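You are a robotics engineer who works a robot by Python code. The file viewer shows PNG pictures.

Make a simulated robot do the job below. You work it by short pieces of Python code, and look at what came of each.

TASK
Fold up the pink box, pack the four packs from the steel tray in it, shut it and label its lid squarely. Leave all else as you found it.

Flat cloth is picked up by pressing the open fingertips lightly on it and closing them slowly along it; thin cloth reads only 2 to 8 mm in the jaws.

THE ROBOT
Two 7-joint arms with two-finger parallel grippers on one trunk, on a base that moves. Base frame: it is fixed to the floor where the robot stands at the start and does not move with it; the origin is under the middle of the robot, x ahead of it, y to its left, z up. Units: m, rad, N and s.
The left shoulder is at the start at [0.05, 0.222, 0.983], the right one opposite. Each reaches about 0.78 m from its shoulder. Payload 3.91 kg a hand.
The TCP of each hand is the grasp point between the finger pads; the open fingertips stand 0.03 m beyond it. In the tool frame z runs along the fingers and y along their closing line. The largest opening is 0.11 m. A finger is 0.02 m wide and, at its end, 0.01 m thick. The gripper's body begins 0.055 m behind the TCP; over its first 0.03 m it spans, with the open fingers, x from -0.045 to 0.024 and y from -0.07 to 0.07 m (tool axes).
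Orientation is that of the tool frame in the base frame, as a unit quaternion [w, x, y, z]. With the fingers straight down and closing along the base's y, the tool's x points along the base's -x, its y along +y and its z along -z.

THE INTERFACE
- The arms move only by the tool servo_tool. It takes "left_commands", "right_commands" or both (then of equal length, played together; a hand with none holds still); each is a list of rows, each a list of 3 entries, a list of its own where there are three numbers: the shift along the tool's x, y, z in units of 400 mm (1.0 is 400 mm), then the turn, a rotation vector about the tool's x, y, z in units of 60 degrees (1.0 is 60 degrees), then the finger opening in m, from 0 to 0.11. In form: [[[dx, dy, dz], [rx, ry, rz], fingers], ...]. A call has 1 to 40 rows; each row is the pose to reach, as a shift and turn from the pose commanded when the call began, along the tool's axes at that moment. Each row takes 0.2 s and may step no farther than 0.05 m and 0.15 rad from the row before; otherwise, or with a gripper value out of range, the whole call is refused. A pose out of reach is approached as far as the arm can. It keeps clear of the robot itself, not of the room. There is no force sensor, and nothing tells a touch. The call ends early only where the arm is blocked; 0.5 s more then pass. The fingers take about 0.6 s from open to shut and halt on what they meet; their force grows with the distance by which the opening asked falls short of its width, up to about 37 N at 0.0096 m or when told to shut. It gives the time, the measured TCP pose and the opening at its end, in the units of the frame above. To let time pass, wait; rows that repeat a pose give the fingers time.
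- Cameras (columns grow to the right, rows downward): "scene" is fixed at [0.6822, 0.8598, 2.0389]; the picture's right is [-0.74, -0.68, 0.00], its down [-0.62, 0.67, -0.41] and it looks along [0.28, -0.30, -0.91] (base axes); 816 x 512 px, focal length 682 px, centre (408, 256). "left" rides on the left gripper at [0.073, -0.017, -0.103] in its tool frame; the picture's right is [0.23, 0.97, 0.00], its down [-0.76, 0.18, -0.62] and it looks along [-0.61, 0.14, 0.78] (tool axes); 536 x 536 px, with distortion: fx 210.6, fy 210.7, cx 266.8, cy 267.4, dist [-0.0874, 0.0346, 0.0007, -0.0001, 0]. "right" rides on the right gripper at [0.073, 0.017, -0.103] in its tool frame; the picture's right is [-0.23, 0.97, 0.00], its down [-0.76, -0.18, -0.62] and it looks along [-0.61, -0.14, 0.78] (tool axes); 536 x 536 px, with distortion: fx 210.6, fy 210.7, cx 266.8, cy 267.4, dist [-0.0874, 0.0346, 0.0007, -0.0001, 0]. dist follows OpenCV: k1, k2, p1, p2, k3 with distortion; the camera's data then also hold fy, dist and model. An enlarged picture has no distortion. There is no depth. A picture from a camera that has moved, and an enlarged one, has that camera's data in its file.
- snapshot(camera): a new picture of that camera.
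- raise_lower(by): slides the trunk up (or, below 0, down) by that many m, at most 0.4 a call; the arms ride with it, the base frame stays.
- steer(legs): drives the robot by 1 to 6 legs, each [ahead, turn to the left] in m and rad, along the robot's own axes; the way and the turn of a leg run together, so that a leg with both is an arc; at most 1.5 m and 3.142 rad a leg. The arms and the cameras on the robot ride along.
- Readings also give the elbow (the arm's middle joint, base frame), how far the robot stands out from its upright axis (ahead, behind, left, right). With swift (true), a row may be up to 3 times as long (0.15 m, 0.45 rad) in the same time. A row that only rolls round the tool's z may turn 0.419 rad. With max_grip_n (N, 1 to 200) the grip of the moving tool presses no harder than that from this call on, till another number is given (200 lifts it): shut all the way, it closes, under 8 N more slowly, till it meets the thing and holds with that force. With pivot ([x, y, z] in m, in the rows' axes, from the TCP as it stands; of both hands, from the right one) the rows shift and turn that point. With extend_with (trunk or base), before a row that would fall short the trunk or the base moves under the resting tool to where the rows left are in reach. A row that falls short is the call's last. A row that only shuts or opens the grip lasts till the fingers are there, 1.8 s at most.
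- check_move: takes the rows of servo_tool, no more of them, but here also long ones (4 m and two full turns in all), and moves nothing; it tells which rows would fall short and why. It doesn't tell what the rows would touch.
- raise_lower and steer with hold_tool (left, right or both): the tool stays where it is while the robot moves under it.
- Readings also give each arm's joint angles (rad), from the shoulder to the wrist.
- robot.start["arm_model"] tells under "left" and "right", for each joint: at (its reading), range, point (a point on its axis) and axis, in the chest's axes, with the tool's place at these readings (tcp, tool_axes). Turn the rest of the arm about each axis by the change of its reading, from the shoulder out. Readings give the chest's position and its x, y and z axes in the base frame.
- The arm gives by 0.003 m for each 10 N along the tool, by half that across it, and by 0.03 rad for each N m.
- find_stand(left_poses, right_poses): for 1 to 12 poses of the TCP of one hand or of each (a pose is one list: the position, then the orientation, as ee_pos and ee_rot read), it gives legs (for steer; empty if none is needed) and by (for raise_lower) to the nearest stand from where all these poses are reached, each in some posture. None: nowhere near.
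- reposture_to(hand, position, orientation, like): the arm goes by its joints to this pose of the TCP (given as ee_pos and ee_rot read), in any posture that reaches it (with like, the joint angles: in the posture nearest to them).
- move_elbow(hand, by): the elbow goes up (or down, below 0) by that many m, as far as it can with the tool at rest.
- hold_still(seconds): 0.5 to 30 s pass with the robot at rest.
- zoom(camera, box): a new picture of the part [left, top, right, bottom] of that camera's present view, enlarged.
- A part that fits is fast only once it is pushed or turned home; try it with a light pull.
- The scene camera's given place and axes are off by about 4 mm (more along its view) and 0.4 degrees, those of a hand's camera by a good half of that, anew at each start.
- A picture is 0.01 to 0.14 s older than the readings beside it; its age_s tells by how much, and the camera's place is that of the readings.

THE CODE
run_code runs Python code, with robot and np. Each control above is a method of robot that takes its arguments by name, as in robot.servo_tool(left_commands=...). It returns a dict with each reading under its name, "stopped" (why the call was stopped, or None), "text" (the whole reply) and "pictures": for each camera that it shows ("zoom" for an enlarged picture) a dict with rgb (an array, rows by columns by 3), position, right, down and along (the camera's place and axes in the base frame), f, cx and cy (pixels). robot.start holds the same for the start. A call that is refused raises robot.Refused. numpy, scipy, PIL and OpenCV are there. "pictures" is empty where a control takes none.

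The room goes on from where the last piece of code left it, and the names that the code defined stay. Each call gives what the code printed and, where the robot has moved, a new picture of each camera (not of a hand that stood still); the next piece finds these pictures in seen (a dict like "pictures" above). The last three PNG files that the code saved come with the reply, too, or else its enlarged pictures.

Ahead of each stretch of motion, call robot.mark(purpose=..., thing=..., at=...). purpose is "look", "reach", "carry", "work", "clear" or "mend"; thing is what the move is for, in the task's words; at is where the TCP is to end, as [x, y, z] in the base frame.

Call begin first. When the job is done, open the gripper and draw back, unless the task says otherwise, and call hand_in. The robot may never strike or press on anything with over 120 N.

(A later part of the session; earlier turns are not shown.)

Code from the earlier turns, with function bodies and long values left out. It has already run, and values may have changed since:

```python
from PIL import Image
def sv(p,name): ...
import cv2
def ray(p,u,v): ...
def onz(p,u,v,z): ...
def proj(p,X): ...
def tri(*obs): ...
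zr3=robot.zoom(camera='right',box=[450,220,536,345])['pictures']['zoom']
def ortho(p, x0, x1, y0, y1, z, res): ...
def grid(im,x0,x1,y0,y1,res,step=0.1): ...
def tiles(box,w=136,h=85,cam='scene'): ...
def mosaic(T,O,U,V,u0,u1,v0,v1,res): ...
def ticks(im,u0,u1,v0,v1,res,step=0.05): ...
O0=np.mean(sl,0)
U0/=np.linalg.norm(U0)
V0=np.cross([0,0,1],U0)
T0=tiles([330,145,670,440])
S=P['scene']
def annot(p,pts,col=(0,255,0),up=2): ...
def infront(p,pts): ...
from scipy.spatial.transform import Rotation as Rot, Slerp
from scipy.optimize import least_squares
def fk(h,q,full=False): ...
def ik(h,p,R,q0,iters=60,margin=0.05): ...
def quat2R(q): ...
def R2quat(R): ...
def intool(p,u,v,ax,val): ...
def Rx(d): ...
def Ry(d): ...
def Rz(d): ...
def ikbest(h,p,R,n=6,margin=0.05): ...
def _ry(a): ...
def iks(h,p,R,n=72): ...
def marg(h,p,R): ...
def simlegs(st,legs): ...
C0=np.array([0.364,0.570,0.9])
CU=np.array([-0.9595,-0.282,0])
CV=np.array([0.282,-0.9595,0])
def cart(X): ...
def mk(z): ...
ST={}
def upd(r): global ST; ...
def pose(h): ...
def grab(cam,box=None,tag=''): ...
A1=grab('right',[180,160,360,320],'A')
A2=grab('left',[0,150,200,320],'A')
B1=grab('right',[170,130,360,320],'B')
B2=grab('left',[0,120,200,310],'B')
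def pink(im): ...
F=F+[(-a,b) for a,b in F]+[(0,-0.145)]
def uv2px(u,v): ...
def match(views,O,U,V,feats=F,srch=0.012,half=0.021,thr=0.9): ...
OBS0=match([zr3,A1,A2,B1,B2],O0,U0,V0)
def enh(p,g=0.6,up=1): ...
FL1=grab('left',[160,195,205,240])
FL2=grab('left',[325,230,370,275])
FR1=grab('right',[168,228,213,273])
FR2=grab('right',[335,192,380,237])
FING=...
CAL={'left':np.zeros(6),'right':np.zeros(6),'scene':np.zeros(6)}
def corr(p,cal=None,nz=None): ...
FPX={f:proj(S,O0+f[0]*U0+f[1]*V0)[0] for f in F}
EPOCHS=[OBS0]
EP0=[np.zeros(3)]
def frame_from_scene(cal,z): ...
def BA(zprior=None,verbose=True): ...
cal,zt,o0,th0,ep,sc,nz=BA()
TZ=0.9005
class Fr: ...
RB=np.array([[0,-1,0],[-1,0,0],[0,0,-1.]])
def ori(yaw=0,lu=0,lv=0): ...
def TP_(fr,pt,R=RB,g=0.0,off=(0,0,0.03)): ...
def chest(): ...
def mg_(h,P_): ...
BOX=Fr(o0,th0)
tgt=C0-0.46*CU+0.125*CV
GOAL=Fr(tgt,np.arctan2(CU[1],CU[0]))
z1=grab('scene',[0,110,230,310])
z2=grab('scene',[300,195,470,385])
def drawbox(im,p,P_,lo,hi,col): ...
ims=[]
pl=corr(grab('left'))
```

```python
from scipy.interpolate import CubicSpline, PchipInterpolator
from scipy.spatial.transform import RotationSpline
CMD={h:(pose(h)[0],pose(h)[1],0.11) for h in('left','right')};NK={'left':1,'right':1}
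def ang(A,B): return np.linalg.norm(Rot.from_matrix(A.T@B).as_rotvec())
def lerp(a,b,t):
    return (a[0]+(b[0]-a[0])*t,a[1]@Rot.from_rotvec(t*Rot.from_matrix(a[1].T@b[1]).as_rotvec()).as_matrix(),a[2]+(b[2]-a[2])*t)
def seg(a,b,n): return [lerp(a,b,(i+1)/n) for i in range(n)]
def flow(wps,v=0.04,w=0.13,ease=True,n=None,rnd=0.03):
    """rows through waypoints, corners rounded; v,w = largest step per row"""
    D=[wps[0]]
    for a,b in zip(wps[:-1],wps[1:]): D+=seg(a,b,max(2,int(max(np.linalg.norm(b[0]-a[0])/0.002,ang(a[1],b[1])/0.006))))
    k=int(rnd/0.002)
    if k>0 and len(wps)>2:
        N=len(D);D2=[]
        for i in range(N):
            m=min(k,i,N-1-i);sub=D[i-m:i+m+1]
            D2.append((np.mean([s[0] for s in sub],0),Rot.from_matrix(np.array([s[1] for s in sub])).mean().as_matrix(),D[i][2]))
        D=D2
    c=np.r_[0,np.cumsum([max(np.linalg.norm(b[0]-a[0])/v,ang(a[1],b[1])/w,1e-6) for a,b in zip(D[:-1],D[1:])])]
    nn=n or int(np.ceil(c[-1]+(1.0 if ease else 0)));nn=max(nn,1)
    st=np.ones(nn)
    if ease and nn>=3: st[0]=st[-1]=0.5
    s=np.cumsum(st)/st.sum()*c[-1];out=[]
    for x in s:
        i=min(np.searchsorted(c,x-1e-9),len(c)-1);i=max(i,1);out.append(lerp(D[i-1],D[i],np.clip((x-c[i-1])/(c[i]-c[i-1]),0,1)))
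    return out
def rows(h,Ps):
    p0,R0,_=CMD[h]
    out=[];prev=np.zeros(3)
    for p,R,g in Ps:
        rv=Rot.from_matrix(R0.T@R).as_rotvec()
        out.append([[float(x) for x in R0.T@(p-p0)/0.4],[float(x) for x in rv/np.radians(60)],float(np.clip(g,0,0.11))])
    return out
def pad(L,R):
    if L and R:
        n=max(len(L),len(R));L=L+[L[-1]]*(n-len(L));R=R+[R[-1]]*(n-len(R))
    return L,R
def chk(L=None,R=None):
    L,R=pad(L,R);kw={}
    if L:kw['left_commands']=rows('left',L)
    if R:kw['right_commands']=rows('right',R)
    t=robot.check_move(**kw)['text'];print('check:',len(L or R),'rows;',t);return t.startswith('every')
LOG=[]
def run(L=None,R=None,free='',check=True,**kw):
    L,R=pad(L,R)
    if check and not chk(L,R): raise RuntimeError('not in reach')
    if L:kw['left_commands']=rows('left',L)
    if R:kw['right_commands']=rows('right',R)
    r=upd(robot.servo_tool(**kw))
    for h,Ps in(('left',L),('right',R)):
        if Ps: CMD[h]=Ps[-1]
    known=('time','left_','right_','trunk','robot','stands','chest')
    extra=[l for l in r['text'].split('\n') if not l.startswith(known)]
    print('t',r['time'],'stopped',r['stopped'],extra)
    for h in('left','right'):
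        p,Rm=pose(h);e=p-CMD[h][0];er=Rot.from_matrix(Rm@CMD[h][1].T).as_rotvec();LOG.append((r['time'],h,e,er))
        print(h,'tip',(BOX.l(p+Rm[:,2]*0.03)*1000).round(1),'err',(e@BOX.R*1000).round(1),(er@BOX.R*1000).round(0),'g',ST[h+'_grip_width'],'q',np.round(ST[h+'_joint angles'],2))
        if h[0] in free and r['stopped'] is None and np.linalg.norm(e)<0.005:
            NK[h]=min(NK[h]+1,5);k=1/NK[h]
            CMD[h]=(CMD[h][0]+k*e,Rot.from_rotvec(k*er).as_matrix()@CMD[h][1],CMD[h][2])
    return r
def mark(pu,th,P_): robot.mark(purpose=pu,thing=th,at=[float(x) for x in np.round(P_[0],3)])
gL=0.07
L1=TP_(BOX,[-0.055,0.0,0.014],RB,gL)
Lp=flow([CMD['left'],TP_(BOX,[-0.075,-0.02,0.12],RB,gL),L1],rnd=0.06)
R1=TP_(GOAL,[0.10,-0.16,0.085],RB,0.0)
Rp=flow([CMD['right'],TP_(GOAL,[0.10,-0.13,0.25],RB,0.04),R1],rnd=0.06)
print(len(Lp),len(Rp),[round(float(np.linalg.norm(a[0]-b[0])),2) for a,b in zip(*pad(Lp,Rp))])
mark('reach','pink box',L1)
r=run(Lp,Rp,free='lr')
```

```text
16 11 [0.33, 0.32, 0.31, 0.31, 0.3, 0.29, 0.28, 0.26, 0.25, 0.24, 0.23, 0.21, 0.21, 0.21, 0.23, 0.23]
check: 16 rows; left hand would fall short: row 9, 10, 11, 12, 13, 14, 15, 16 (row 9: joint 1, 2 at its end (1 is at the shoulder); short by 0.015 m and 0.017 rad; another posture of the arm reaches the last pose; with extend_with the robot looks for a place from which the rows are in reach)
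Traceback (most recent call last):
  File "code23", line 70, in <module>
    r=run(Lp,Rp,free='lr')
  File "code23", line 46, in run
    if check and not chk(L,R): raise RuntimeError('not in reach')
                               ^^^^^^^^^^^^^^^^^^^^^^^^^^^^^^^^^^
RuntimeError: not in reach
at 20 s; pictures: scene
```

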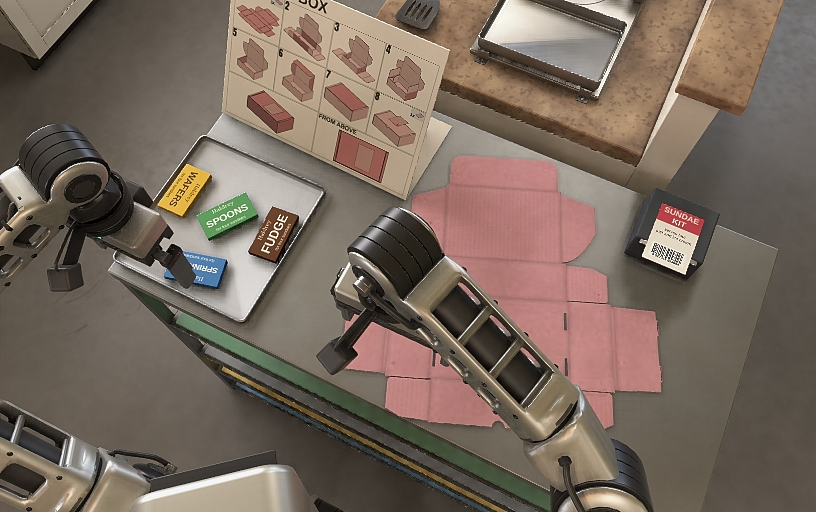

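```python
def sols(h,P_,n=72):
    c,Rc=chest();return iks(h,Rc.T@(P_[0]-c),Rc.T@P_[1],n)
def show(h,P_,step=3):
    Q,E,m=sols(h,P_)
    for q,e,k in list(zip(Q,E,m))[::step]: print(q.round(2),e.round(2),round(k,2))
show('left',L1,2);print();show('left',TP_(GOAL,[-0.055,0,0]),3);print();show('right',R1,2)
```

```text
[ 1.03 -0.12 -0.77  1.18  0.65 -1.99  1.22] [ 0.31  0.17 -0.14] 0.02
[ 1.1  -0.05 -0.91  1.18  0.82 -1.92  1.3 ] [ 0.32  0.19 -0.12] 0.08
[ 1.18 -0.   -1.05  1.18  0.99 -1.85  1.36] [ 0.33  0.2  -0.11] 0.16
[ 1.26  0.04 -1.2   1.18  1.14 -1.76  1.41] [ 0.34  0.22 -0.08] 0.25
[ 1.35  0.07 -1.35  1.18  1.29 -1.67  1.45] [ 0.34  0.22 -0.06] 0.34
[ 1.45  0.08 -1.51  1.18  1.44 -1.57  1.47] [ 0.35  0.23 -0.04] 0.43
[ 1.54  0.08 -1.66  1.18  1.58 -1.47  1.47] [ 0.35  0.23 -0.01] 0.48
[ 1.64  0.06 -1.81  1.18  1.73 -1.38  1.46] [0.35 0.22 0.01] 0.46
[ 1.73  0.03 -1.96  1.18  1.88 -1.28  1.44] [0.35 0.21 0.04] 0.43
[ 1.81 -0.01 -2.11  1.18  2.03 -1.19  1.4 ] [0.34 0.2  0.06] 0.39
[ 1.89 -0.06 -2.26  1.18  2.2  -1.1   1.35] [0.34 0.19 0.08] 0.31
[ 1.96 -0.13 -2.4   1.18  2.38 -1.03  1.27] [0.33 0.17 0.1 ] 0.17
[ 2.02 -0.2  -2.53  1.18  2.57 -0.97  1.18] [0.32 0.15 0.11] 0.03
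[ 1.06 -0.08 -0.84  1.18 -2.41  1.96 -1.88] [ 0.31  0.18 -0.13] 0.05
[ 1.14 -0.03 -0.98  1.18 -2.24  1.89 -1.81] [ 0.32  0.2  -0.12] 0.12
[ 1.22  0.02 -1.13  1.18 -2.08  1.8  -1.75] [ 0.33  0.21 -0.1 ] 0.2
[ 1.31  0.05 -1.28  1.18 -1.92  1.72 -1.71] [ 0.34  0.22 -0.07] 0.29
[ 1.4   0.08 -1.43  1.18 -1.78  1.62 -1.68] [ 0.34  0.22 -0.05] 0.39
[ 1.5   0.08 -1.58  1.18 -1.63  1.52 -1.67] [ 0.35  0.23 -0.02] 0.48
[ 1.59  0.07 -1.74  1.18 -1.49  1.43 -1.67] [0.35 0.22 0.  ] 0.47
[ 1.68  0.05 -1.89  1.18 -1.34  1.33 -1.69] [0.35 0.22 0.03] 0.45
[ 1.77  0.01 -2.04  1.18 -1.19  1.23 -1.72] [0.34 0.21 0.05] 0.41
[ 1.85 -0.04 -2.18  1.18 -1.03  1.15 -1.76] [0.34 0.2  0.07] 0.37
[ 1.93 -0.1  -2.33  1.18 -0.85  1.07 -1.83] [0.33 0.18 0.09] 0.24
[ 1.99 -0.17 -2.46  1.18 -0.67  1.   -1.91] [0.32 0.16 0.11] 0.1

[ 0.98  0.23 -0.95  1.59  0.95 -1.97  1.04] [ 0.3   0.28 -0.15] 0.03
[ 1.15  0.32 -1.18  1.59  1.16 -1.81  1.14] [ 0.32  0.3  -0.11] 0.2
[ 1.34  0.37 -1.43  1.59  1.35 -1.63  1.19] [ 0.33  0.31 -0.06] 0.38
[ 1.53  0.37 -1.69  1.59  1.53 -1.44  1.22] [ 0.33  0.31 -0.01] 0.57
[ 1.72  0.33 -1.94  1.59  1.72 -1.25  1.21] [0.34 0.3  0.04] 0.62
[ 1.89  0.24 -2.18  1.59  1.92 -1.06  1.16] [0.33 0.28 0.08] 0.39
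[ 2.03  0.12 -2.39  1.59  2.15 -0.89  1.06] [0.32 0.24 0.12] 0.18
[ 0.98  0.23 -0.95  1.59 -2.19  1.97 -2.1 ] [ 0.3   0.28 -0.15] 0.03
[ 1.15  0.32 -1.18  1.59 -1.98  1.81 -2.01] [ 0.32  0.3  -0.11] 0.2
[ 1.34  0.37 -1.43  1.59 -1.79  1.63 -1.95] [ 0.33  0.31 -0.06] 0.38
[ 1.53  0.37 -1.69  1.59 -1.61  1.44 -1.92] [ 0.33  0.31 -0.01] 0.57
[ 1.72  0.33 -1.94  1.59 -1.43  1.25 -1.93] [0.34 0.3  0.04] 0.62
[ 1.89  0.24 -2.18  1.59 -1.23  1.06 -1.98] [0.33 0.28 0.08] 0.39
[ 2.03  0.12 -2.39  1.59 -0.99  0.89 -2.09] [0.32 0.24 0.12] 0.18

[ 2.71  0.13 -2.56  2.33  2.51 -0.6   1.05] [ 0.19 -0.25  0.26] 0.01
[ 2.61  0.26 -2.46  2.33  2.29 -0.71  1.25] [ 0.21 -0.29  0.24] 0.1
[ 2.5   0.37 -2.35  2.33  2.13 -0.84  1.39] [ 0.23 -0.32  0.22] 0.19
[ 2.37  0.48 -2.23  2.33  2.   -0.98  1.49] [ 0.25 -0.35  0.19] 0.19
[ 2.22  0.56 -2.08  2.33  1.91 -1.13  1.56] [ 0.26 -0.37  0.15] 0.19
[ 2.04  0.63 -1.9   2.33  1.83 -1.29  1.61] [ 0.28 -0.38  0.11] 0.19
[ 1.85  0.67 -1.71  2.33  1.75 -1.45  1.64] [ 0.29 -0.39  0.07] 0.19
[ 1.65  0.67 -1.51  2.33  1.69 -1.61  1.67] [ 0.29 -0.39  0.02] 0.19
[ 1.45  0.65 -1.32  2.33  1.63 -1.77  1.68] [ 0.3  -0.39 -0.02] 0.19
[ 1.27  0.59 -1.14  2.33  1.56 -1.93  1.68] [ 0.3  -0.37 -0.07] 0.08
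[ 2.66  0.19 -2.51  2.33 -0.75  0.65 -1.98] [ 0.2  -0.27  0.25] 0.05
[ 2.56  0.32 -2.41  2.33 -0.94  0.77 -1.82] [ 0.22 -0.3   0.23] 0.15
[ 2.44  0.43 -2.29  2.33 -1.08  0.91 -1.7 ] [ 0.24 -0.33  0.2 ] 0.19
[ 2.3   0.52 -2.15  2.33 -1.19  1.06 -1.62] [ 0.26 -0.36  0.17] 0.19
[ 2.13  0.6  -1.99  2.33 -1.28  1.21 -1.56] [ 0.27 -0.38  0.13] 0.19
[ 1.95  0.65 -1.81  2.33 -1.35  1.37 -1.52] [ 0.28 -0.39  0.09] 0.19
[ 1.75  0.67 -1.61  2.33 -1.42  1.53 -1.49] [ 0.29 -0.39  0.04] 0.19
[ 1.55  0.66 -1.41  2.33 -1.48  1.69 -1.47] [ 0.3  -0.39 -0.  ] 0.19
[ 1.36  0.62 -1.22  2.33 -1.55  1.85 -1.46] [ 0.3  -0.38 -0.05] 0.16
[-1.01  2.54  1.15  2.33  1.86 -1.21  1.58] [ 0.27 -0.38  0.13] 0.02
[-1.01  2.54  1.15  2.33 -1.28  1.21 -1.56] [ 0.27 -0.38  0.13] 0.02
at 20 s; pictures: none, as the robot has not moved
```

```python
def repo(h,P_,like):
    r=upd(robot.reposture_to(hand=h,position=[float(x) for x in P_[0]],orientation=[float(x) for x in R2quat(P_[1])],like=[float(x) for x in like]))
    p,Rm=pose(h);print(r['stopped'],r['time'],h,'err',((p-P_[0])*1000).round(1),(Rot.from_matrix(Rm@P_[1].T).as_rotvec()*1000).round(0),ST[h+'_joint angles'],ST['chest position'])
    CMD[h]=(P_[0].copy(),P_[1].copy(),CMD[h][2]);NK[h]=2
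    return r
R1=TP_(GOAL,[0.11,-0.14,0.13],RB,0.11)
mark('reach','pink box',R1)
repo('right',R1,[1.85,0.67,-1.71,2.3,1.75,-1.45,1.6])
L0=TP_(BOX,[-0.06,-0.02,0.11],RB,0.11)
mark('reach','pink box',L1)
repo('left',L0,[1.7,0.1,-1.7,1.3,1.6,-1.5,1.45])
C1=grab('left',[120,60,420,300],'C');C2=grab('right',[150,90,536,320],'C')
sv(C1,'a.png');sv(C2,'b.png')
```

```text
None 24.7 right err [ 0.3 -0.2  0. ] [ 0.  0. -4.] [1.901, 0.712, -1.621, 2.239, 1.869, -1.548, 1.525] [0.7154, 1.0132, 1.1746]
None 30.7 left err [ 0.2 -0.1  0. ] [ 1. -3. -0.] [1.696, 0.098, -1.56, 1.255, 1.681, -1.632, 1.534] [0.7156, 1.0135, 1.1734]
at 31 s; pictures: scene, right, left, a.png, b.png
```

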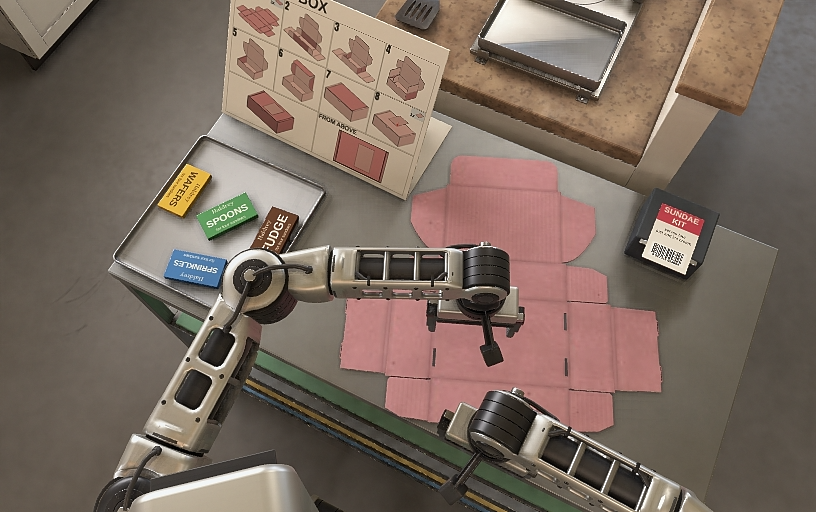

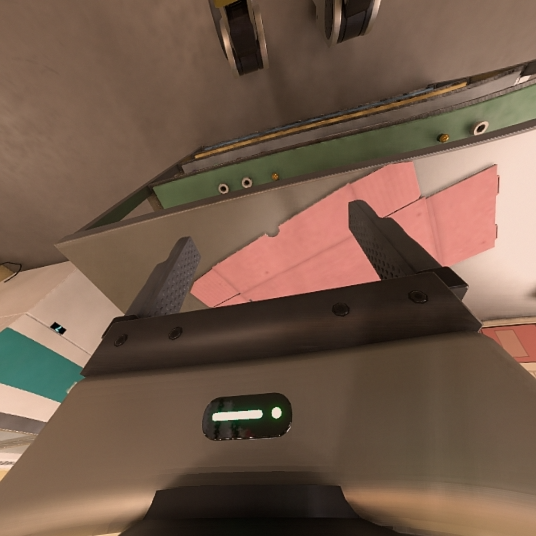

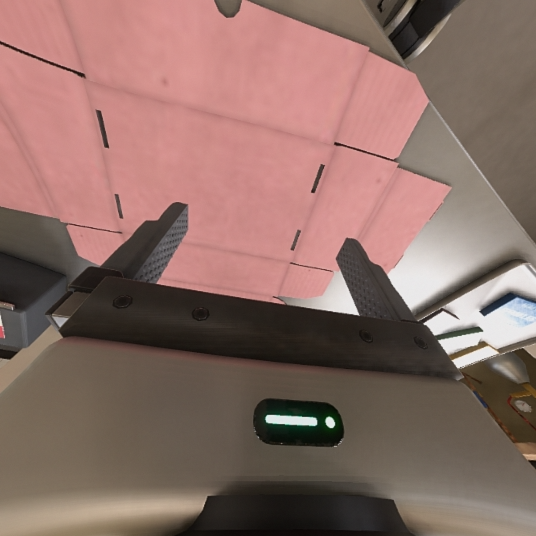

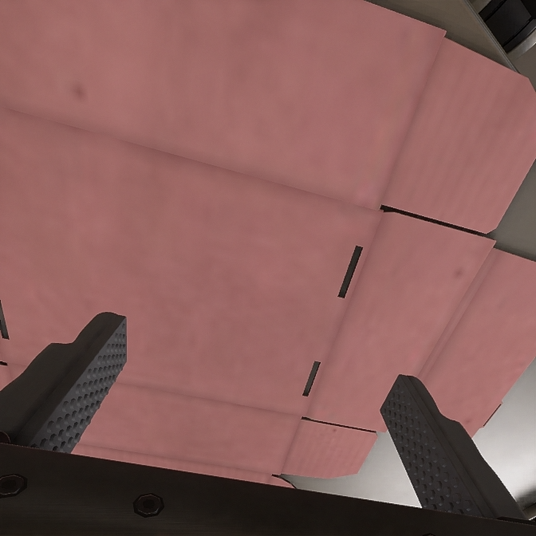

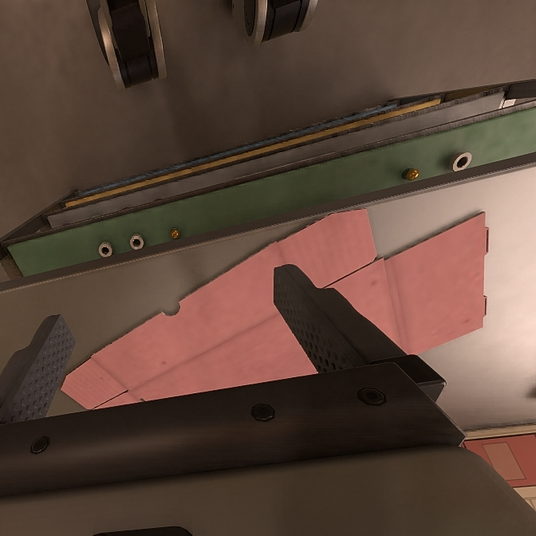

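```python
C3=grab('left',[0,0,280,280],'C');C4=grab('left',[220,20,480,310],'C');C5=grab('right',[330,140,520,290],'C');C6=grab('right',[180,190,340,320],'C')
def matchc(views,fr_o,fr_th,z,**kw):
    cv=[corr(p) for p in views];U=np.array([np.cos(fr_th),np.sin(fr_th),0])*sc;V=np.cross([0,0,1],U)
    out=match(cv,np.r_[fr_o[:2],z],U,V,**kw);m={id(c):p for c,p in zip(cv,views)}
    out=[(m[id(o[0])],)+o[1:] for o in out]
    return out
def dev(obs,o,th,z):
    U=np.array([np.cos(th),np.sin(th),0]);V=np.cross([0,0,1],U)
    return np.array([((onz(corr(p),*px,z)-np.r_[o[:2],z])@np.stack([U,V],1)-np.array(f)*sc) for p,f,px,q in obs])
ob=matchc([zr3,A1,A2,B1,B2,C3,C4,C5,C6],o0,th0,zt,srch=0.005,thr=0.93)
d=dev(ob,o0,th0,zt)
for p in [zr3,A1,A2,B1,B2,C3,C4,C5,C6]:
    k=[i for i,o in enumerate(ob) if o[0] is p];print(p['cam'],p['tag'],len(k),(np.median(d[k],0)*1000).round(1),(np.std(d[k],0)*1000).round(1))
keep=[o for i,o in enumerate(ob) if np.linalg.norm(d[i]-np.median(d[[j for j,oo in enumerate(ob) if oo[0] is o[0]]],0))<0.0025]
EPOCHS[0]=keep
cal,zt,o0,th0,ep,sc,nz=BA();CAL.update(cal)
```

```text
right 0 5 [0.1 0.9] [0.4 0.3]
right A 13 [-0.1 -1.1] [0.8 0.6]
left A 12 [-0.3  1.8] [0.5 0.2]
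right B 20 [-0.  -0.3] [0.8 0.4]
left B 15 [ 0. -0.] [0.6 0.3]
left C 5 [0.5 2.4] [0.8 0.3]
left C 8 [-0.4  2.7] [0.3 0.1]
right C 4 [-0.4  1.5] [0.2 0.4]
right C 2 [0.7 0.9] [0.2 0.2]
left [ 1.   1.4  1.  -0.3 -1.3  4.5]
right [-2.7  0.3  0.3 -5.9  0.4  2.7]
scene [0.  3.3 0.7 1.6 3.1 2. ]
z 0.9039615490739433 0.001332234614386015 finger [0.0098 0.0562 0.0289 0.0003] scale 0.9977526062731354 rms 0.8532962387947156
pose0 [0.79613908 0.49568541] -141.8472246819547 ep []
('left', 'A') [-0.3  0.5  0.7  0.8  1.8 -1. ]
('left', 'B') [-0.1  0.2  0.9 -1.9 -1.3 -1.1]
('left', 'C') [-1.   0.7  0.   1.6  0.1  1.4]
('right', '0') [-0.1 -0.1 -0.1  0.2 -0.7  1. ]
('right', 'A') [ 0.8 -1.7 -1.2 -0.3 -1.6 -0.8]
('right', 'B') [ 0.5 -0.2 -0.1 -1.  -0.1  0. ]
('right', 'C') [ 0.3  0.  -0.3  0.5  1.   0.2]
at 31 s; pictures: 067_zoom.png, 068_zoom.png, 069_zoom.png
```

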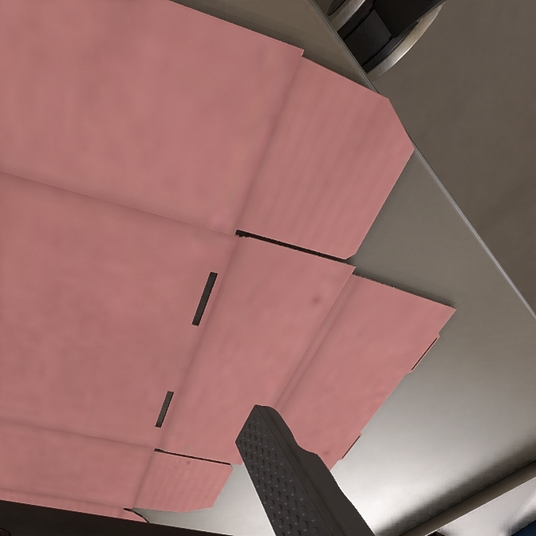

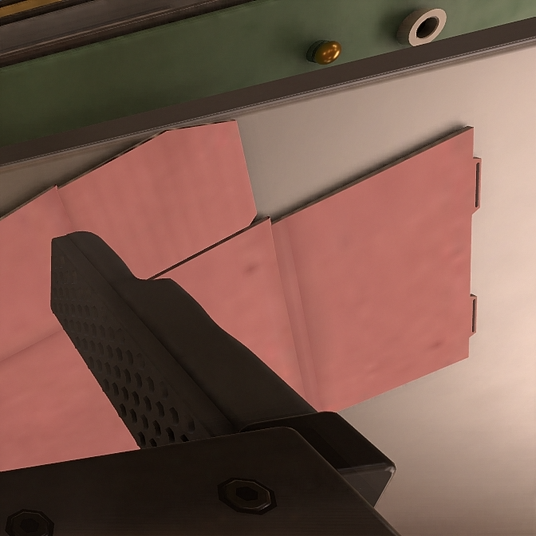

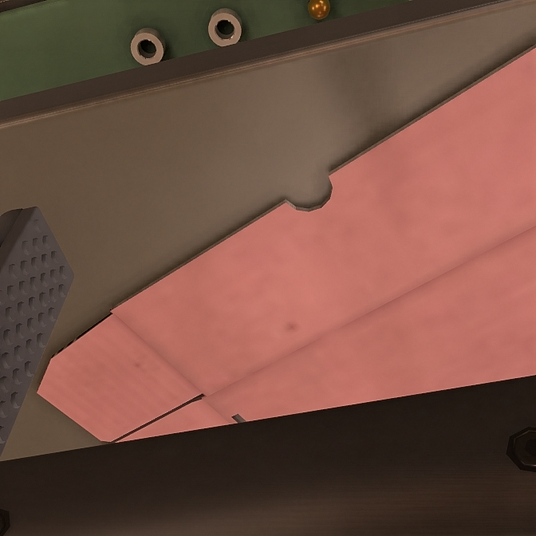

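```python
BOX=Fr(o0,th0)
L1=TP_(BOX,[-0.055,0.0,0.012],RB,gL);L2=TP_(BOX,[-0.055,0.0,-0.001],RB,gL)
Lp=flow([CMD['left'],L1],v=0.03);Lp+=seg(L1,L2,3)+[L2]
mark('reach','pink box',L2)
r=run(Lp,None,free='r')
```

```text
check: 9 rows; every row is in reach
t 32.6 stopped None ["left joints allow a turn about the tool's z of: [4.363, -1.571]"]
left tip [-53.4   0.6   1. ] err [1.5 0.5 2. ] [ 3. -1. -0.] g 0.0701 q [ 1.53  0.06 -1.67  1.14  1.57 -1.46  1.46]
right tip [ -37.5 -209.3  129.6] err [-0.7  0.2 -0.4] [ 0.  0. -2.] g 0.11 q [ 1.9   0.71 -1.6   2.23  1.88 -1.57  1.52]
at 33 s; pictures: scene, left
```

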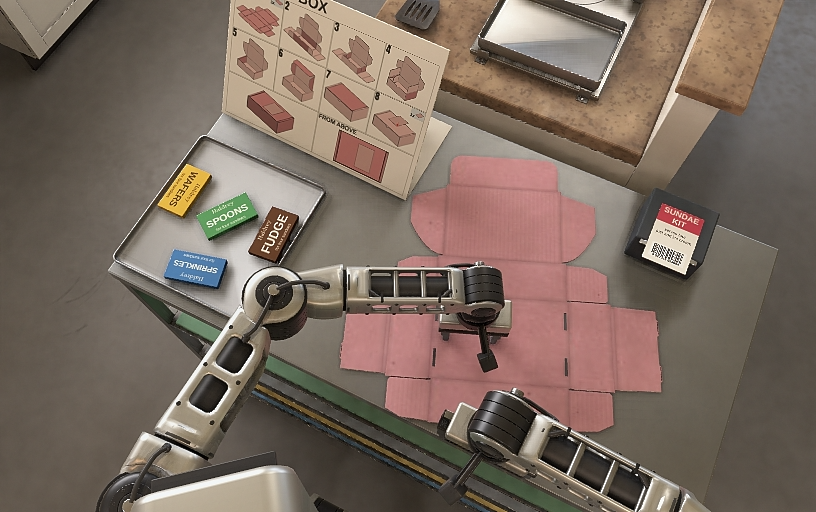

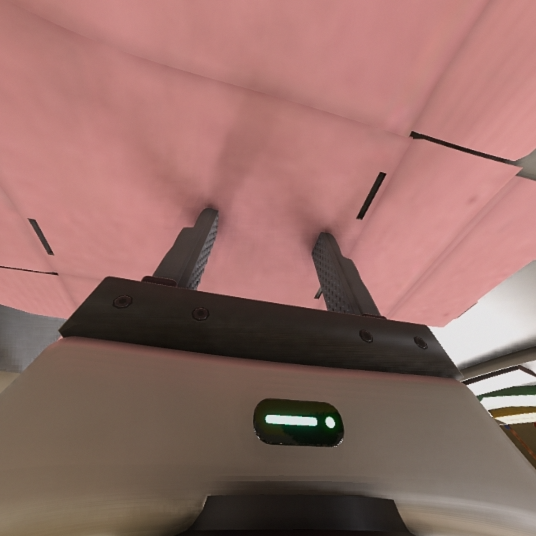

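```python
La=TP_(BOX,[-0.055,0.0,-0.0015],RB,gL);Lb=TP_(GOAL,[-0.055,0.0,-0.0015],RB,gL)
Lp=[La]+flow([La,Lb],v=0.011,w=0.05)
R2=TP_(GOAL,[0.085,-0.172,0.035],RB,0.0)
Rp=flow([CMD['right'],R2],n=len(Lp))
mark('carry','pink box',Lb)
r=run(Lp,Rp,free='r')
BOX=GOAL
```

```text
check: 10 rows; every row is in reach
t 35.0 stopped None ["left joints allow a turn about the tool's z of: [4.189, -1.745]", "right joints allow a turn about the tool's z of: [1.222, -4.712]"]
left tip [-135.9  -16.9    2.2] err [2.  1.2 3.7] [ 5. -3.  1.] g 0.0701 q [ 1.53  0.36 -1.68  1.58  1.53 -1.44  1.21]
right tip [ -71.1 -230.7   35.1] err [ 0.6 -0.9  0.1] [ 5. -3. -5.] g 0.0001 q [ 1.7   0.6  -1.77  2.35  1.56 -1.41  1.75]
at 35 s; pictures: scene, right, left
```

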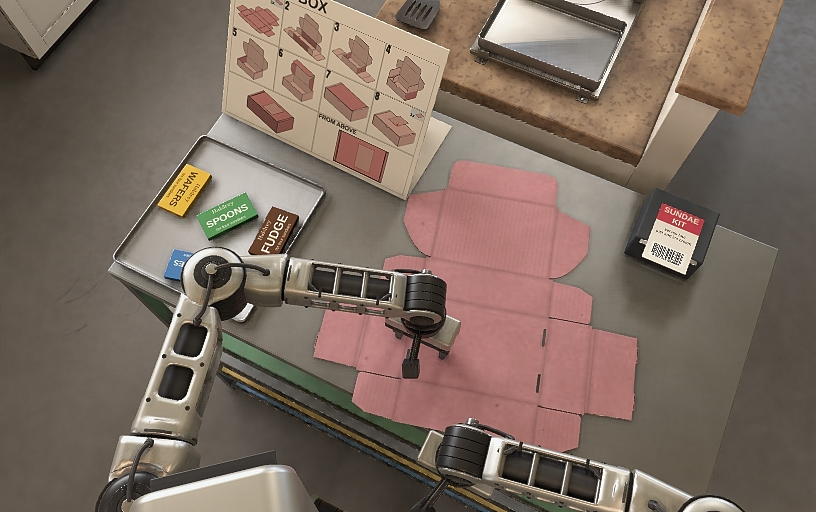

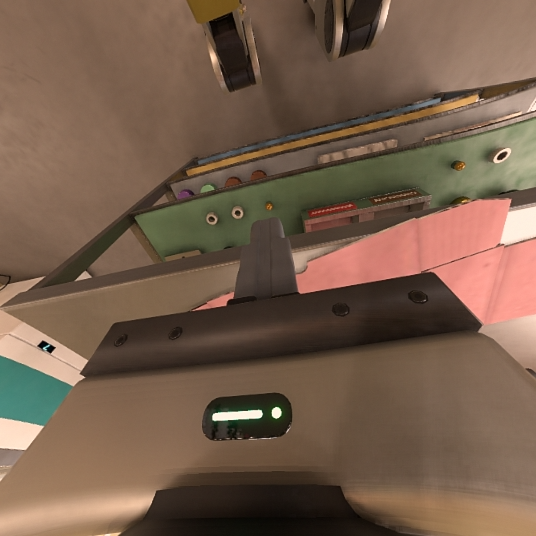

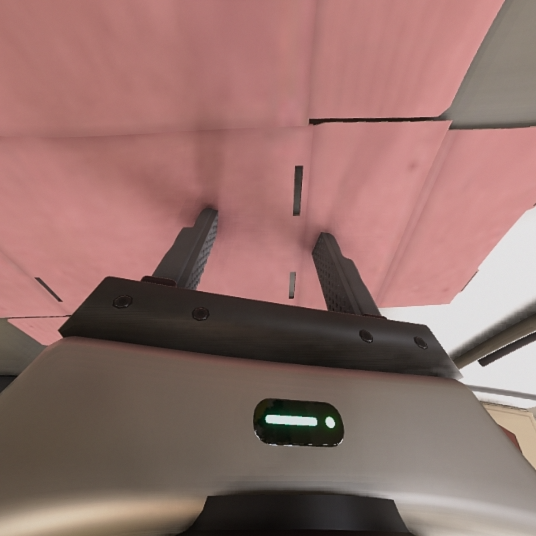

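```python
def fitblank(views,o,th,feats=F,z=None,srch=0.012,thr=0.9,it=3):
    z=z or TZ+0.002;o=np.array(o[:2],float)
    for k in range(it):
        ob=matchc(views,o,th,z,feats=feats,srch=srch if k==0 else 0.005,thr=thr if k else 0.8)
        A=np.array([f for p,f,px,q in ob])*sc;B=np.array([onz(corr(p),*px,z)[:2] for p,f,px,q in ob])
        def res(x):
            R=np.array([[np.cos(x[2]),-np.sin(x[2])],[np.sin(x[2]),np.cos(x[2])]]);return (A@R.T+x[:2]-B).ravel()
        s=least_squares(res,[o[0],o[1],th],loss='cauchy',f_scale=0.001);o=s.x[:2];th=s.x[2]
    print('n',len(ob),'med res mm',np.median(np.abs(s.fun)).round(5)*1000,'in GOAL',(GOAL.l(np.r_[o,z])*1000).round(1),'deg',round(np.degrees(th-GOAL.th),2))
    return o,th,ob
def rough(p,pts,z=None):
    A=np.array([a for a,b in pts]);B=np.array([onz(corr(p),*b,z or TZ+0.002)[:2] for a,b in pts])
    a=A-A.mean(0);b=B-B.mean(0);th=np.arctan2((a[:,0]*b[:,1]-a[:,1]*b[:,0]).sum(),(a*b).sum())
    R=np.array([[np.cos(th),-np.sin(th)],[np.sin(th),np.cos(th)]]);return B.mean(0)-R@A.mean(0),th
S1=grab('scene',tag='D');o,th=rough(S1,[((0.1125,0.0405),(544,337)),((0.1125,-0.0405),(538,383)),((-0.271,-0.071),(314,357))])
SD=[grab('scene',[470,230,700,460],'D'),grab('scene',[300,250,530,450],'D'),grab('scene',[380,150,620,300],'D')]
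o,th,ob=fitblank(SD,o,th)
BOX=Fr(o,th)
for h in('left','right'):
    p,Rm=pose(h);print(h,[(BOX.l(p+Rm@[0,s*(ST[h+'_grip_width']/2+0.005),0.03])*1000).round(1) for s in(1,-1)])
print(cart(BOX.w([[-0.188,-0.132,0],[-0.116,-0.15,0],[0,-0.15,0],[0.116,-0.15,0]])))
sv(grab('left',[170,150,370,310]),'a.png');sv(grab('right',[270,170,536,310]),'b.png')
```

```text
n 28 med res mm 0.09000000000000001 in GOAL [34.4 36.7  2. ] deg 14.67
left [array([-132.7,   -1.1,    2.2]), array([-55.1, -21.3,   2.2])]
right [array([  -8. , -214.1,   35.1]), array([   1.8, -216.7,   35.1])]
[[-0.57412465 -0.01361784]
 [-0.49990723 -0.01279306]
 [-0.38768107  0.01659229]
 [-0.27545491  0.04597765]]
at 35 s; pictures: a.png, b.png
```

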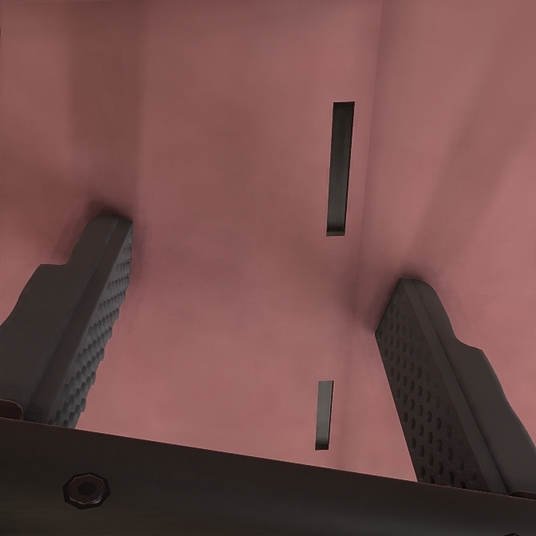

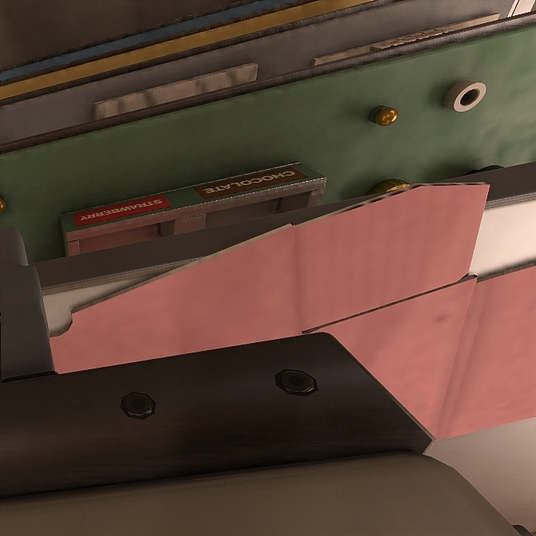

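```python
def padpose(fr,pt,R,g,s,dz=0.03,dx=0.0):
    """pose that puts the lower edge of the pad on tool side s (+1: +y) at pt"""
    return TP_(fr,pt,R,g,off=(dx,s*g/2,dz))
Rf=ori(90,0,-2.2);print(Rf.round(2))
# yaw +90: tool x=+u, tool y=-v  -> near finger is +y
Ra=padpose(BOX,[0.05,-0.160,0.02],Rf,0.07,+1);Rb=padpose(BOX,[0.05,-0.156,-0.0012],Rf,0.07,+1)
Rp=flow([CMD['right'],Ra],w=0.145);Rp+=seg(Ra,Rb,3)+[Rb]
print(mg_('right',Ra))
mark('reach','pink box front wall',Rb)
r=run(None,Rp)
sv(grab('right',[150,130,400,330]),'a.png')
```

```text
[[ 1.   -0.    0.  ]
 [-0.   -1.    0.04]
 [-0.   -0.04 -1.  ]]
0.4629370504775401
check: 18 rows; every row is in reach
t 38.6 stopped None ["right joints allow a turn about the tool's z of: [3.491, -2.443]"]
left tip [-94.4 -11.4   2.1] err [1.3 1.3 3.6] [ 5. -2.  1.] g 0.07 q [ 1.54  0.36 -1.69  1.58  1.53 -1.44  1.21]
right tip [  50.4 -122.6    1.1] err [ 0.5 -1.5  1. ] [-2.  4.  5.] g 0.0707 q [ 1.64  0.67 -1.83  2.03  1.49 -1.33 -0.46]
at 39 s; pictures: scene, right, a.png
```

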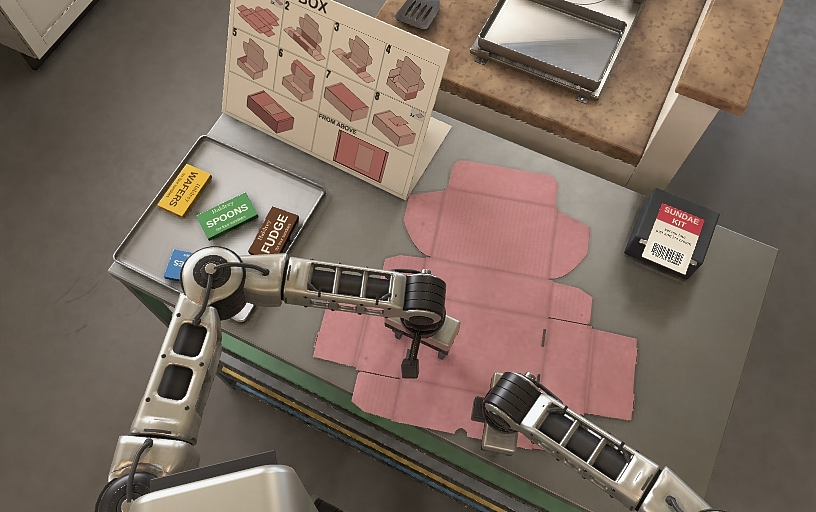

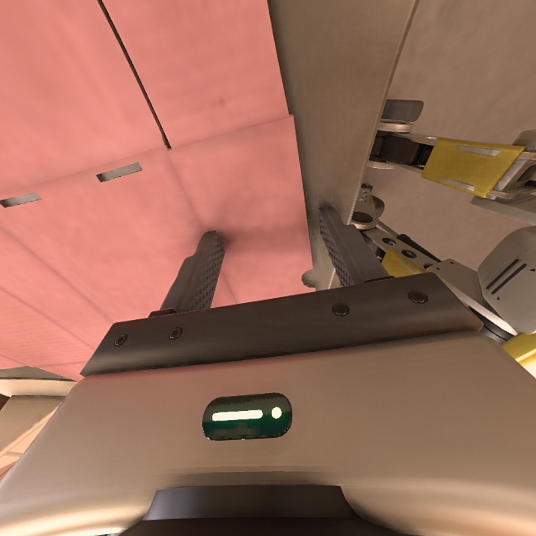

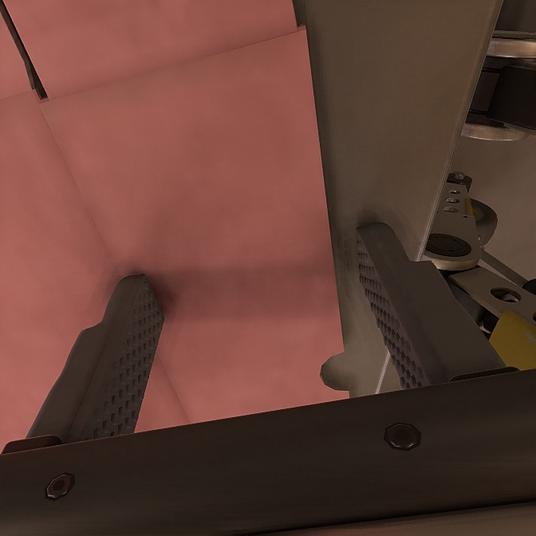

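```python
D1=grab('right',[0,0,330,300],'D');D2=grab('right',[290,185,360,255],'D');D3=grab('left',[200,60,536,320],'D')
sv(D1,'a.png');Image.fromarray(enh(D2)).save('b.png')
za=corr(grab('right',[150,130,400,330]))
for px in [(305,27),(328,215),(343,345),(349,398),(45,100)]: print(px,(BOX.l(onz(za,*px,TZ+0.002))*1000).round(1))
p,Rm=pose('right');g=ST['right_grip_width']
for s in(1,-1):
    for x in (0.0098,-0.0098):
        X=p+Rm@[x,s*(g/2+0.0012),0.0289];print(s,x,(BOX.l(X)*1000).round(1),proj(za,X).round(0))
```

```text
(305, 27) [ 115.5 -147.7    2. ]
(328, 215) [  67.2 -147.8    2. ]
(343, 345) [  13.9 -147.7    2. ]
(349, 398) [ -16.2 -147.5    2. ]
(45, 100) [115.5 -76.7   2. ]
1 0.0098 [  60.3 -159.1    0.8] [[365. 227.]]
1 -0.0098 [  40.7 -159.2    0.9] [[369. 279.]]
-1 0.0098 [ 60.  -86.1   3.5] [[151. 273.]]
-1 -0.0098 [ 40.4 -86.2   3.6] [[170. 319.]]
at 39 s; pictures: a.png, b.png
```

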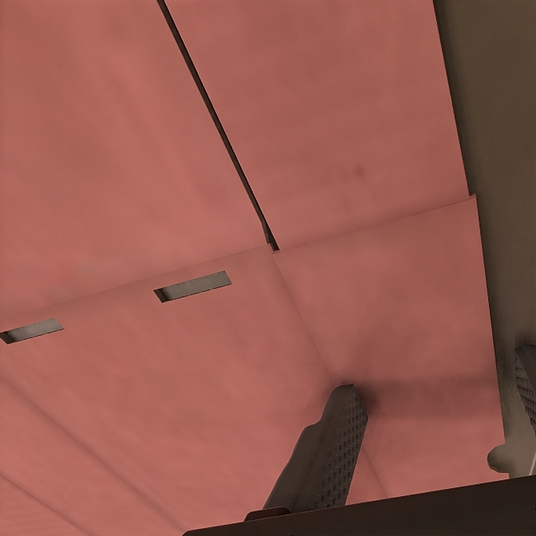

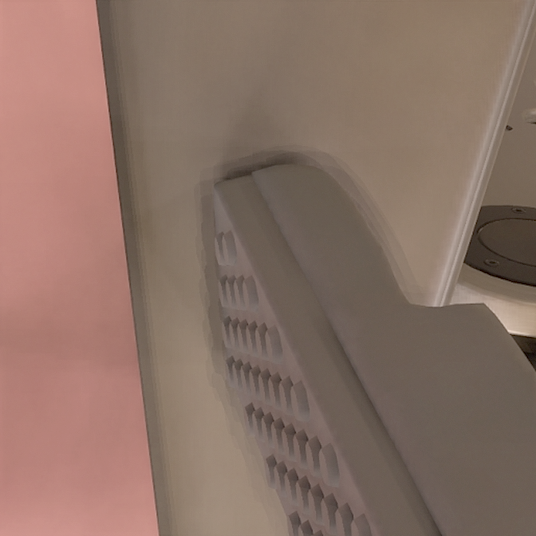

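```python
c1=corr(D1)
for px in [(154,289),(226,271),(232,283),(163,302),(59,318),(65,329),(476,195),(274,251),(359,172)]: print(px,(BOX.l(onz(c1,*px,TZ+0.002))*1000).round(1))
for p_,sx,sy,u,v in FING:
    X=p_['tcp']+p_['R']@np.array([0.0003+sx*0.0098,sy*0.0562,0.0289]);print(p_['cam'],(proj(corr(p_),X)[0]-[u,v]).round(1))
pL,RL=pose('right');print(intool(corr(D2),214,182,2,0.0289),intool(za,146,275,2,0.0289),intool(za,164,317,2,0.0289),intool(za,357,229,2,0.0289))
print(ST['right_grip_width'],D2['position'],D2['tcp'],RL.T@(D2['position']-pL),FR1['R'].T@(FR1['position']-FR1['tcp']))
print((RL.T@np.stack([D2['right'],D2['down'],D2['along']],1)).round(3));print((FR1['R'].T@np.stack([FR1['right'],FR1['down'],FR1['along']],1)).round(3))
m=mosaic([corr(D1)],np.r_[BOX.o[:2],TZ+0.002],BOX.R[:,0],BOX.R[:,1],0.0,0.2,-0.17,0.05,0.00025)
t=mosaic(T0,O0,U0,V0,0.0,0.2,-0.17,0.05,0.00025)
Image.fromarray(np.hstack([m,t])).save('a.png')
```

```text
(154, 289) [114.6 -22.9   2. ]
(226, 271) [114.  -54.6   2. ]
(232, 283) [109.8 -54.3   2. ]
(163, 302) [109.7 -22.8   2. ]
(59, 318) [113.8  25.1   2. ]
(65, 329) [109.5  27.    2. ]
(476, 195) [ 115.6 -148.     2. ]
(274, 251) [115.9 -75.7   2. ]
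(359, 172) [ 129.4 -113.4    2. ]
left [2.6 1.2]
left [1.3 0.2]
left [-2.4  0.3]
left [-1.9  0.6]
right [-4.  -0.1]
right [-2.   0.1]
right [ 1.4 -2.1]
right [1.9 3.3]
[0.0104 0.0337 0.0289] [ 0.0095 -0.0384  0.0289] [-0.0085 -0.0385  0.0289] [0.0096 0.0339 0.0289]
0.0707 [0.6387 0.594  1.0334] [0.7109 0.6148 0.9316] [ 0.07204968  0.01603263 -0.10276438] [ 0.07201078  0.01882575 -0.10329341]
[[-0.228 -0.762 -0.606]
 [ 0.974 -0.177 -0.144]
 [ 0.002 -0.623  0.783]]
[[-0.229 -0.762 -0.605]
 [ 0.973 -0.177 -0.145]
 [ 0.003 -0.622  0.783]]
at 39 s; pictures: a.png
```

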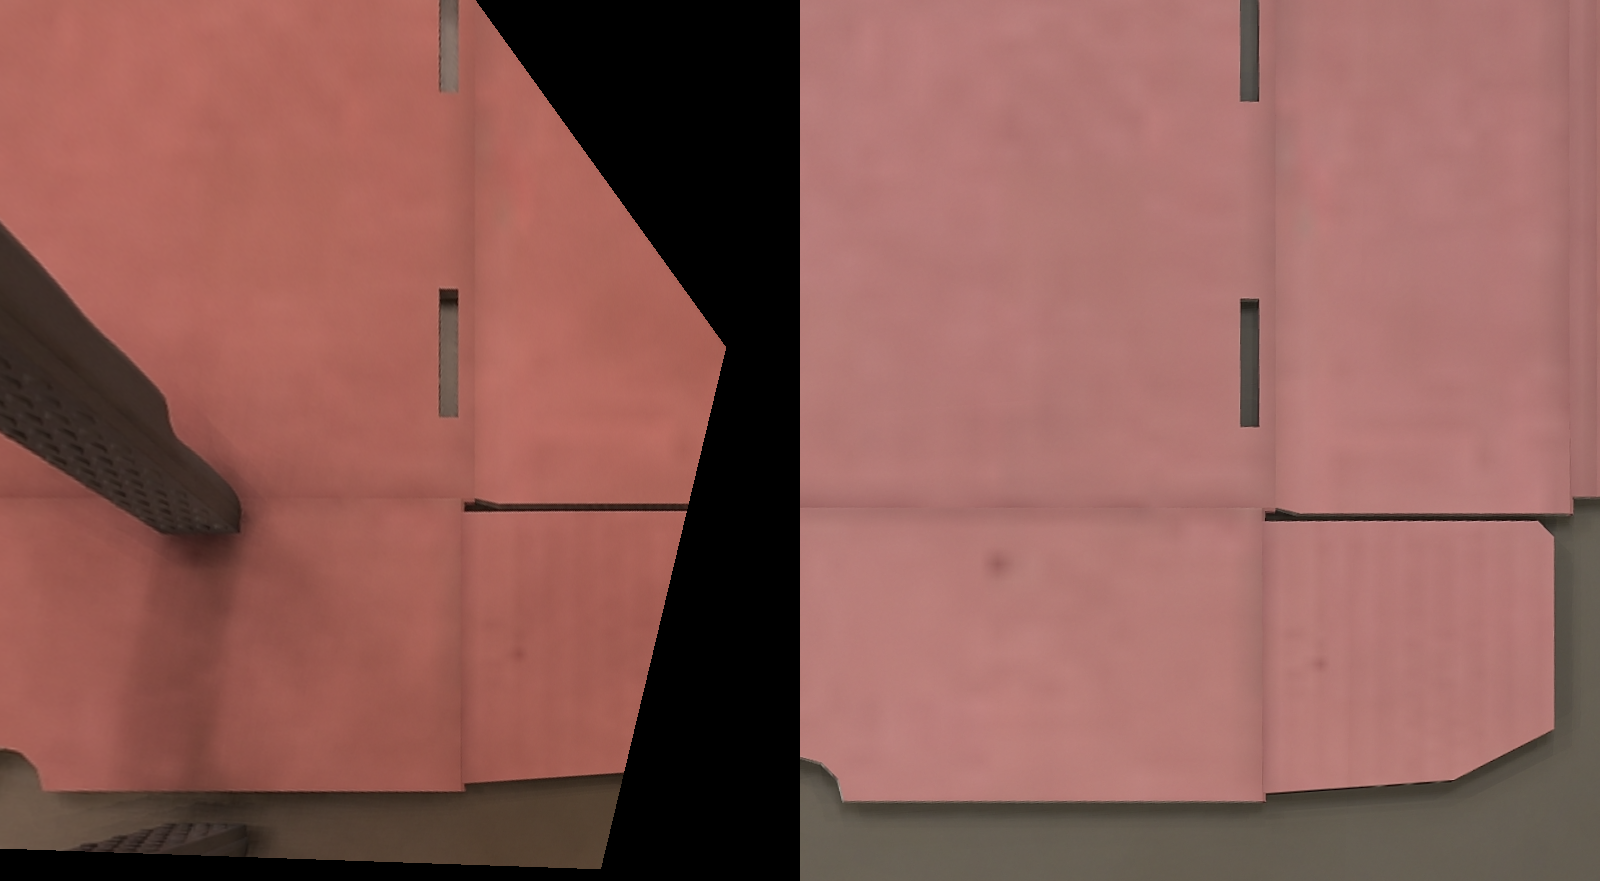

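```python
vc=-0.0747;Lw=0.0735
def fpt(th,intf=0.0017,dz=-0.0017,u=0.05):
    t=np.radians(th);return [u,vc-(Lw-intf)*np.cos(t)-0.001*np.sin(t),Lw*np.sin(t)+dz]
Rc_=padpose(BOX,fpt(0),Rf,0.07,+1)
Rp=seg(CMD['right'],Rc_,3)+[Rc_]+[padpose(BOX,fpt(t),Rf,0.07,+1) for t in (3,7,12,17,22,27,31,35)]
mark('work','pink box front wall',Rp[-1])
r=run(None,Rp)
sv(grab('left'),'a.png')
```

```text
check: 12 rows; every row is in reach
t 41.5 stopped None ["right joints allow a turn about the tool's z of: [3.491, -2.443]"]
left tip [-93.5 -10.3   1.6] err [2.2 2.4 3.1] [ 5. -2.  4.] g 0.07 q [ 1.53  0.36 -1.69  1.58  1.53 -1.44  1.22]
right tip [ 50.3 -98.6  42.7] err [0.5 0.4 0.9] [2. 5. 3.] g 0.0706 q [ 1.71  0.64 -1.77  1.94  1.6  -1.4  -0.53]
at 41 s; pictures: scene, right, a.png
```

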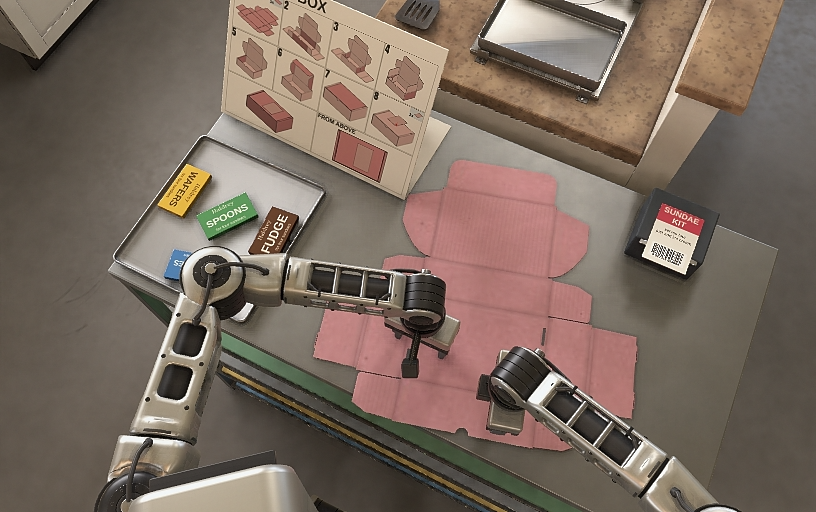

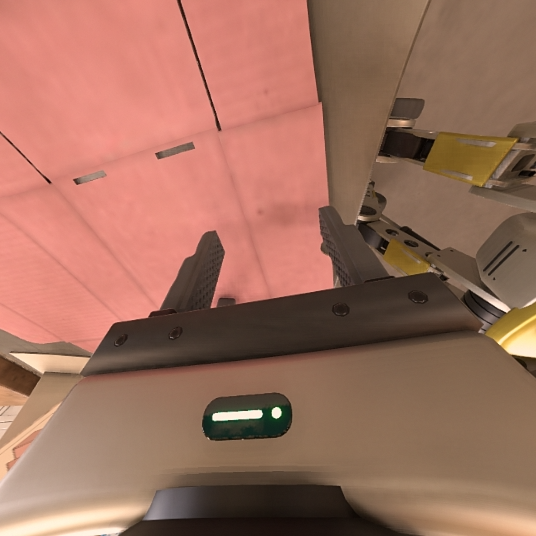

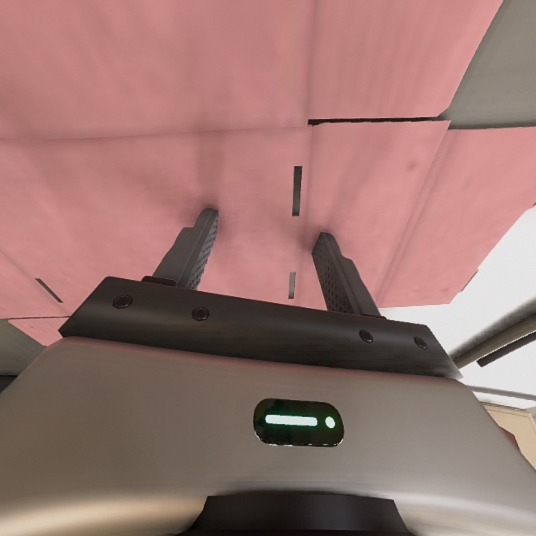

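```python
SE=[grab('scene',[470,230,700,460],'E'),grab('scene',[300,250,530,450],'E'),grab('scene',[380,150,620,300],'E')]
o,th,ob=fitblank(SE,BOX.o,BOX.th)
B2_=Fr(o,th);print('edge point moved',(BOX.l(B2_.w([0.05,-0.15,0]))*1000).round(2),'L point',(BOX.l(B2_.w([-0.094,-0.01,0]))*1000).round(2))
d=dev(ob,o,th,TZ+0.002)
for (p_,f,px,q),dd in zip(ob,d):
    if f[1]<-0.1: print(f,(dd*1000).round(2))
E1=grab('right',[100,0,400,300],'E');sv(E1,'a.png')
sv(grab('scene',[340,380,480,450]),'b.png')
```

```text
n 24 med res mm 0.1 in GOAL [33.5 37.4  2. ] deg 14.99
edge point moved [  50.18 -148.81    0.  ] L point [-94.61  -9.62   0.  ]
(0, -0.145) [-0.09 -0.03]
(-0.175, -0.138) [-0.01 -0.06]
(0, -0.145) [-0.05 -0.09]
at 41 s; pictures: a.png, b.png
```

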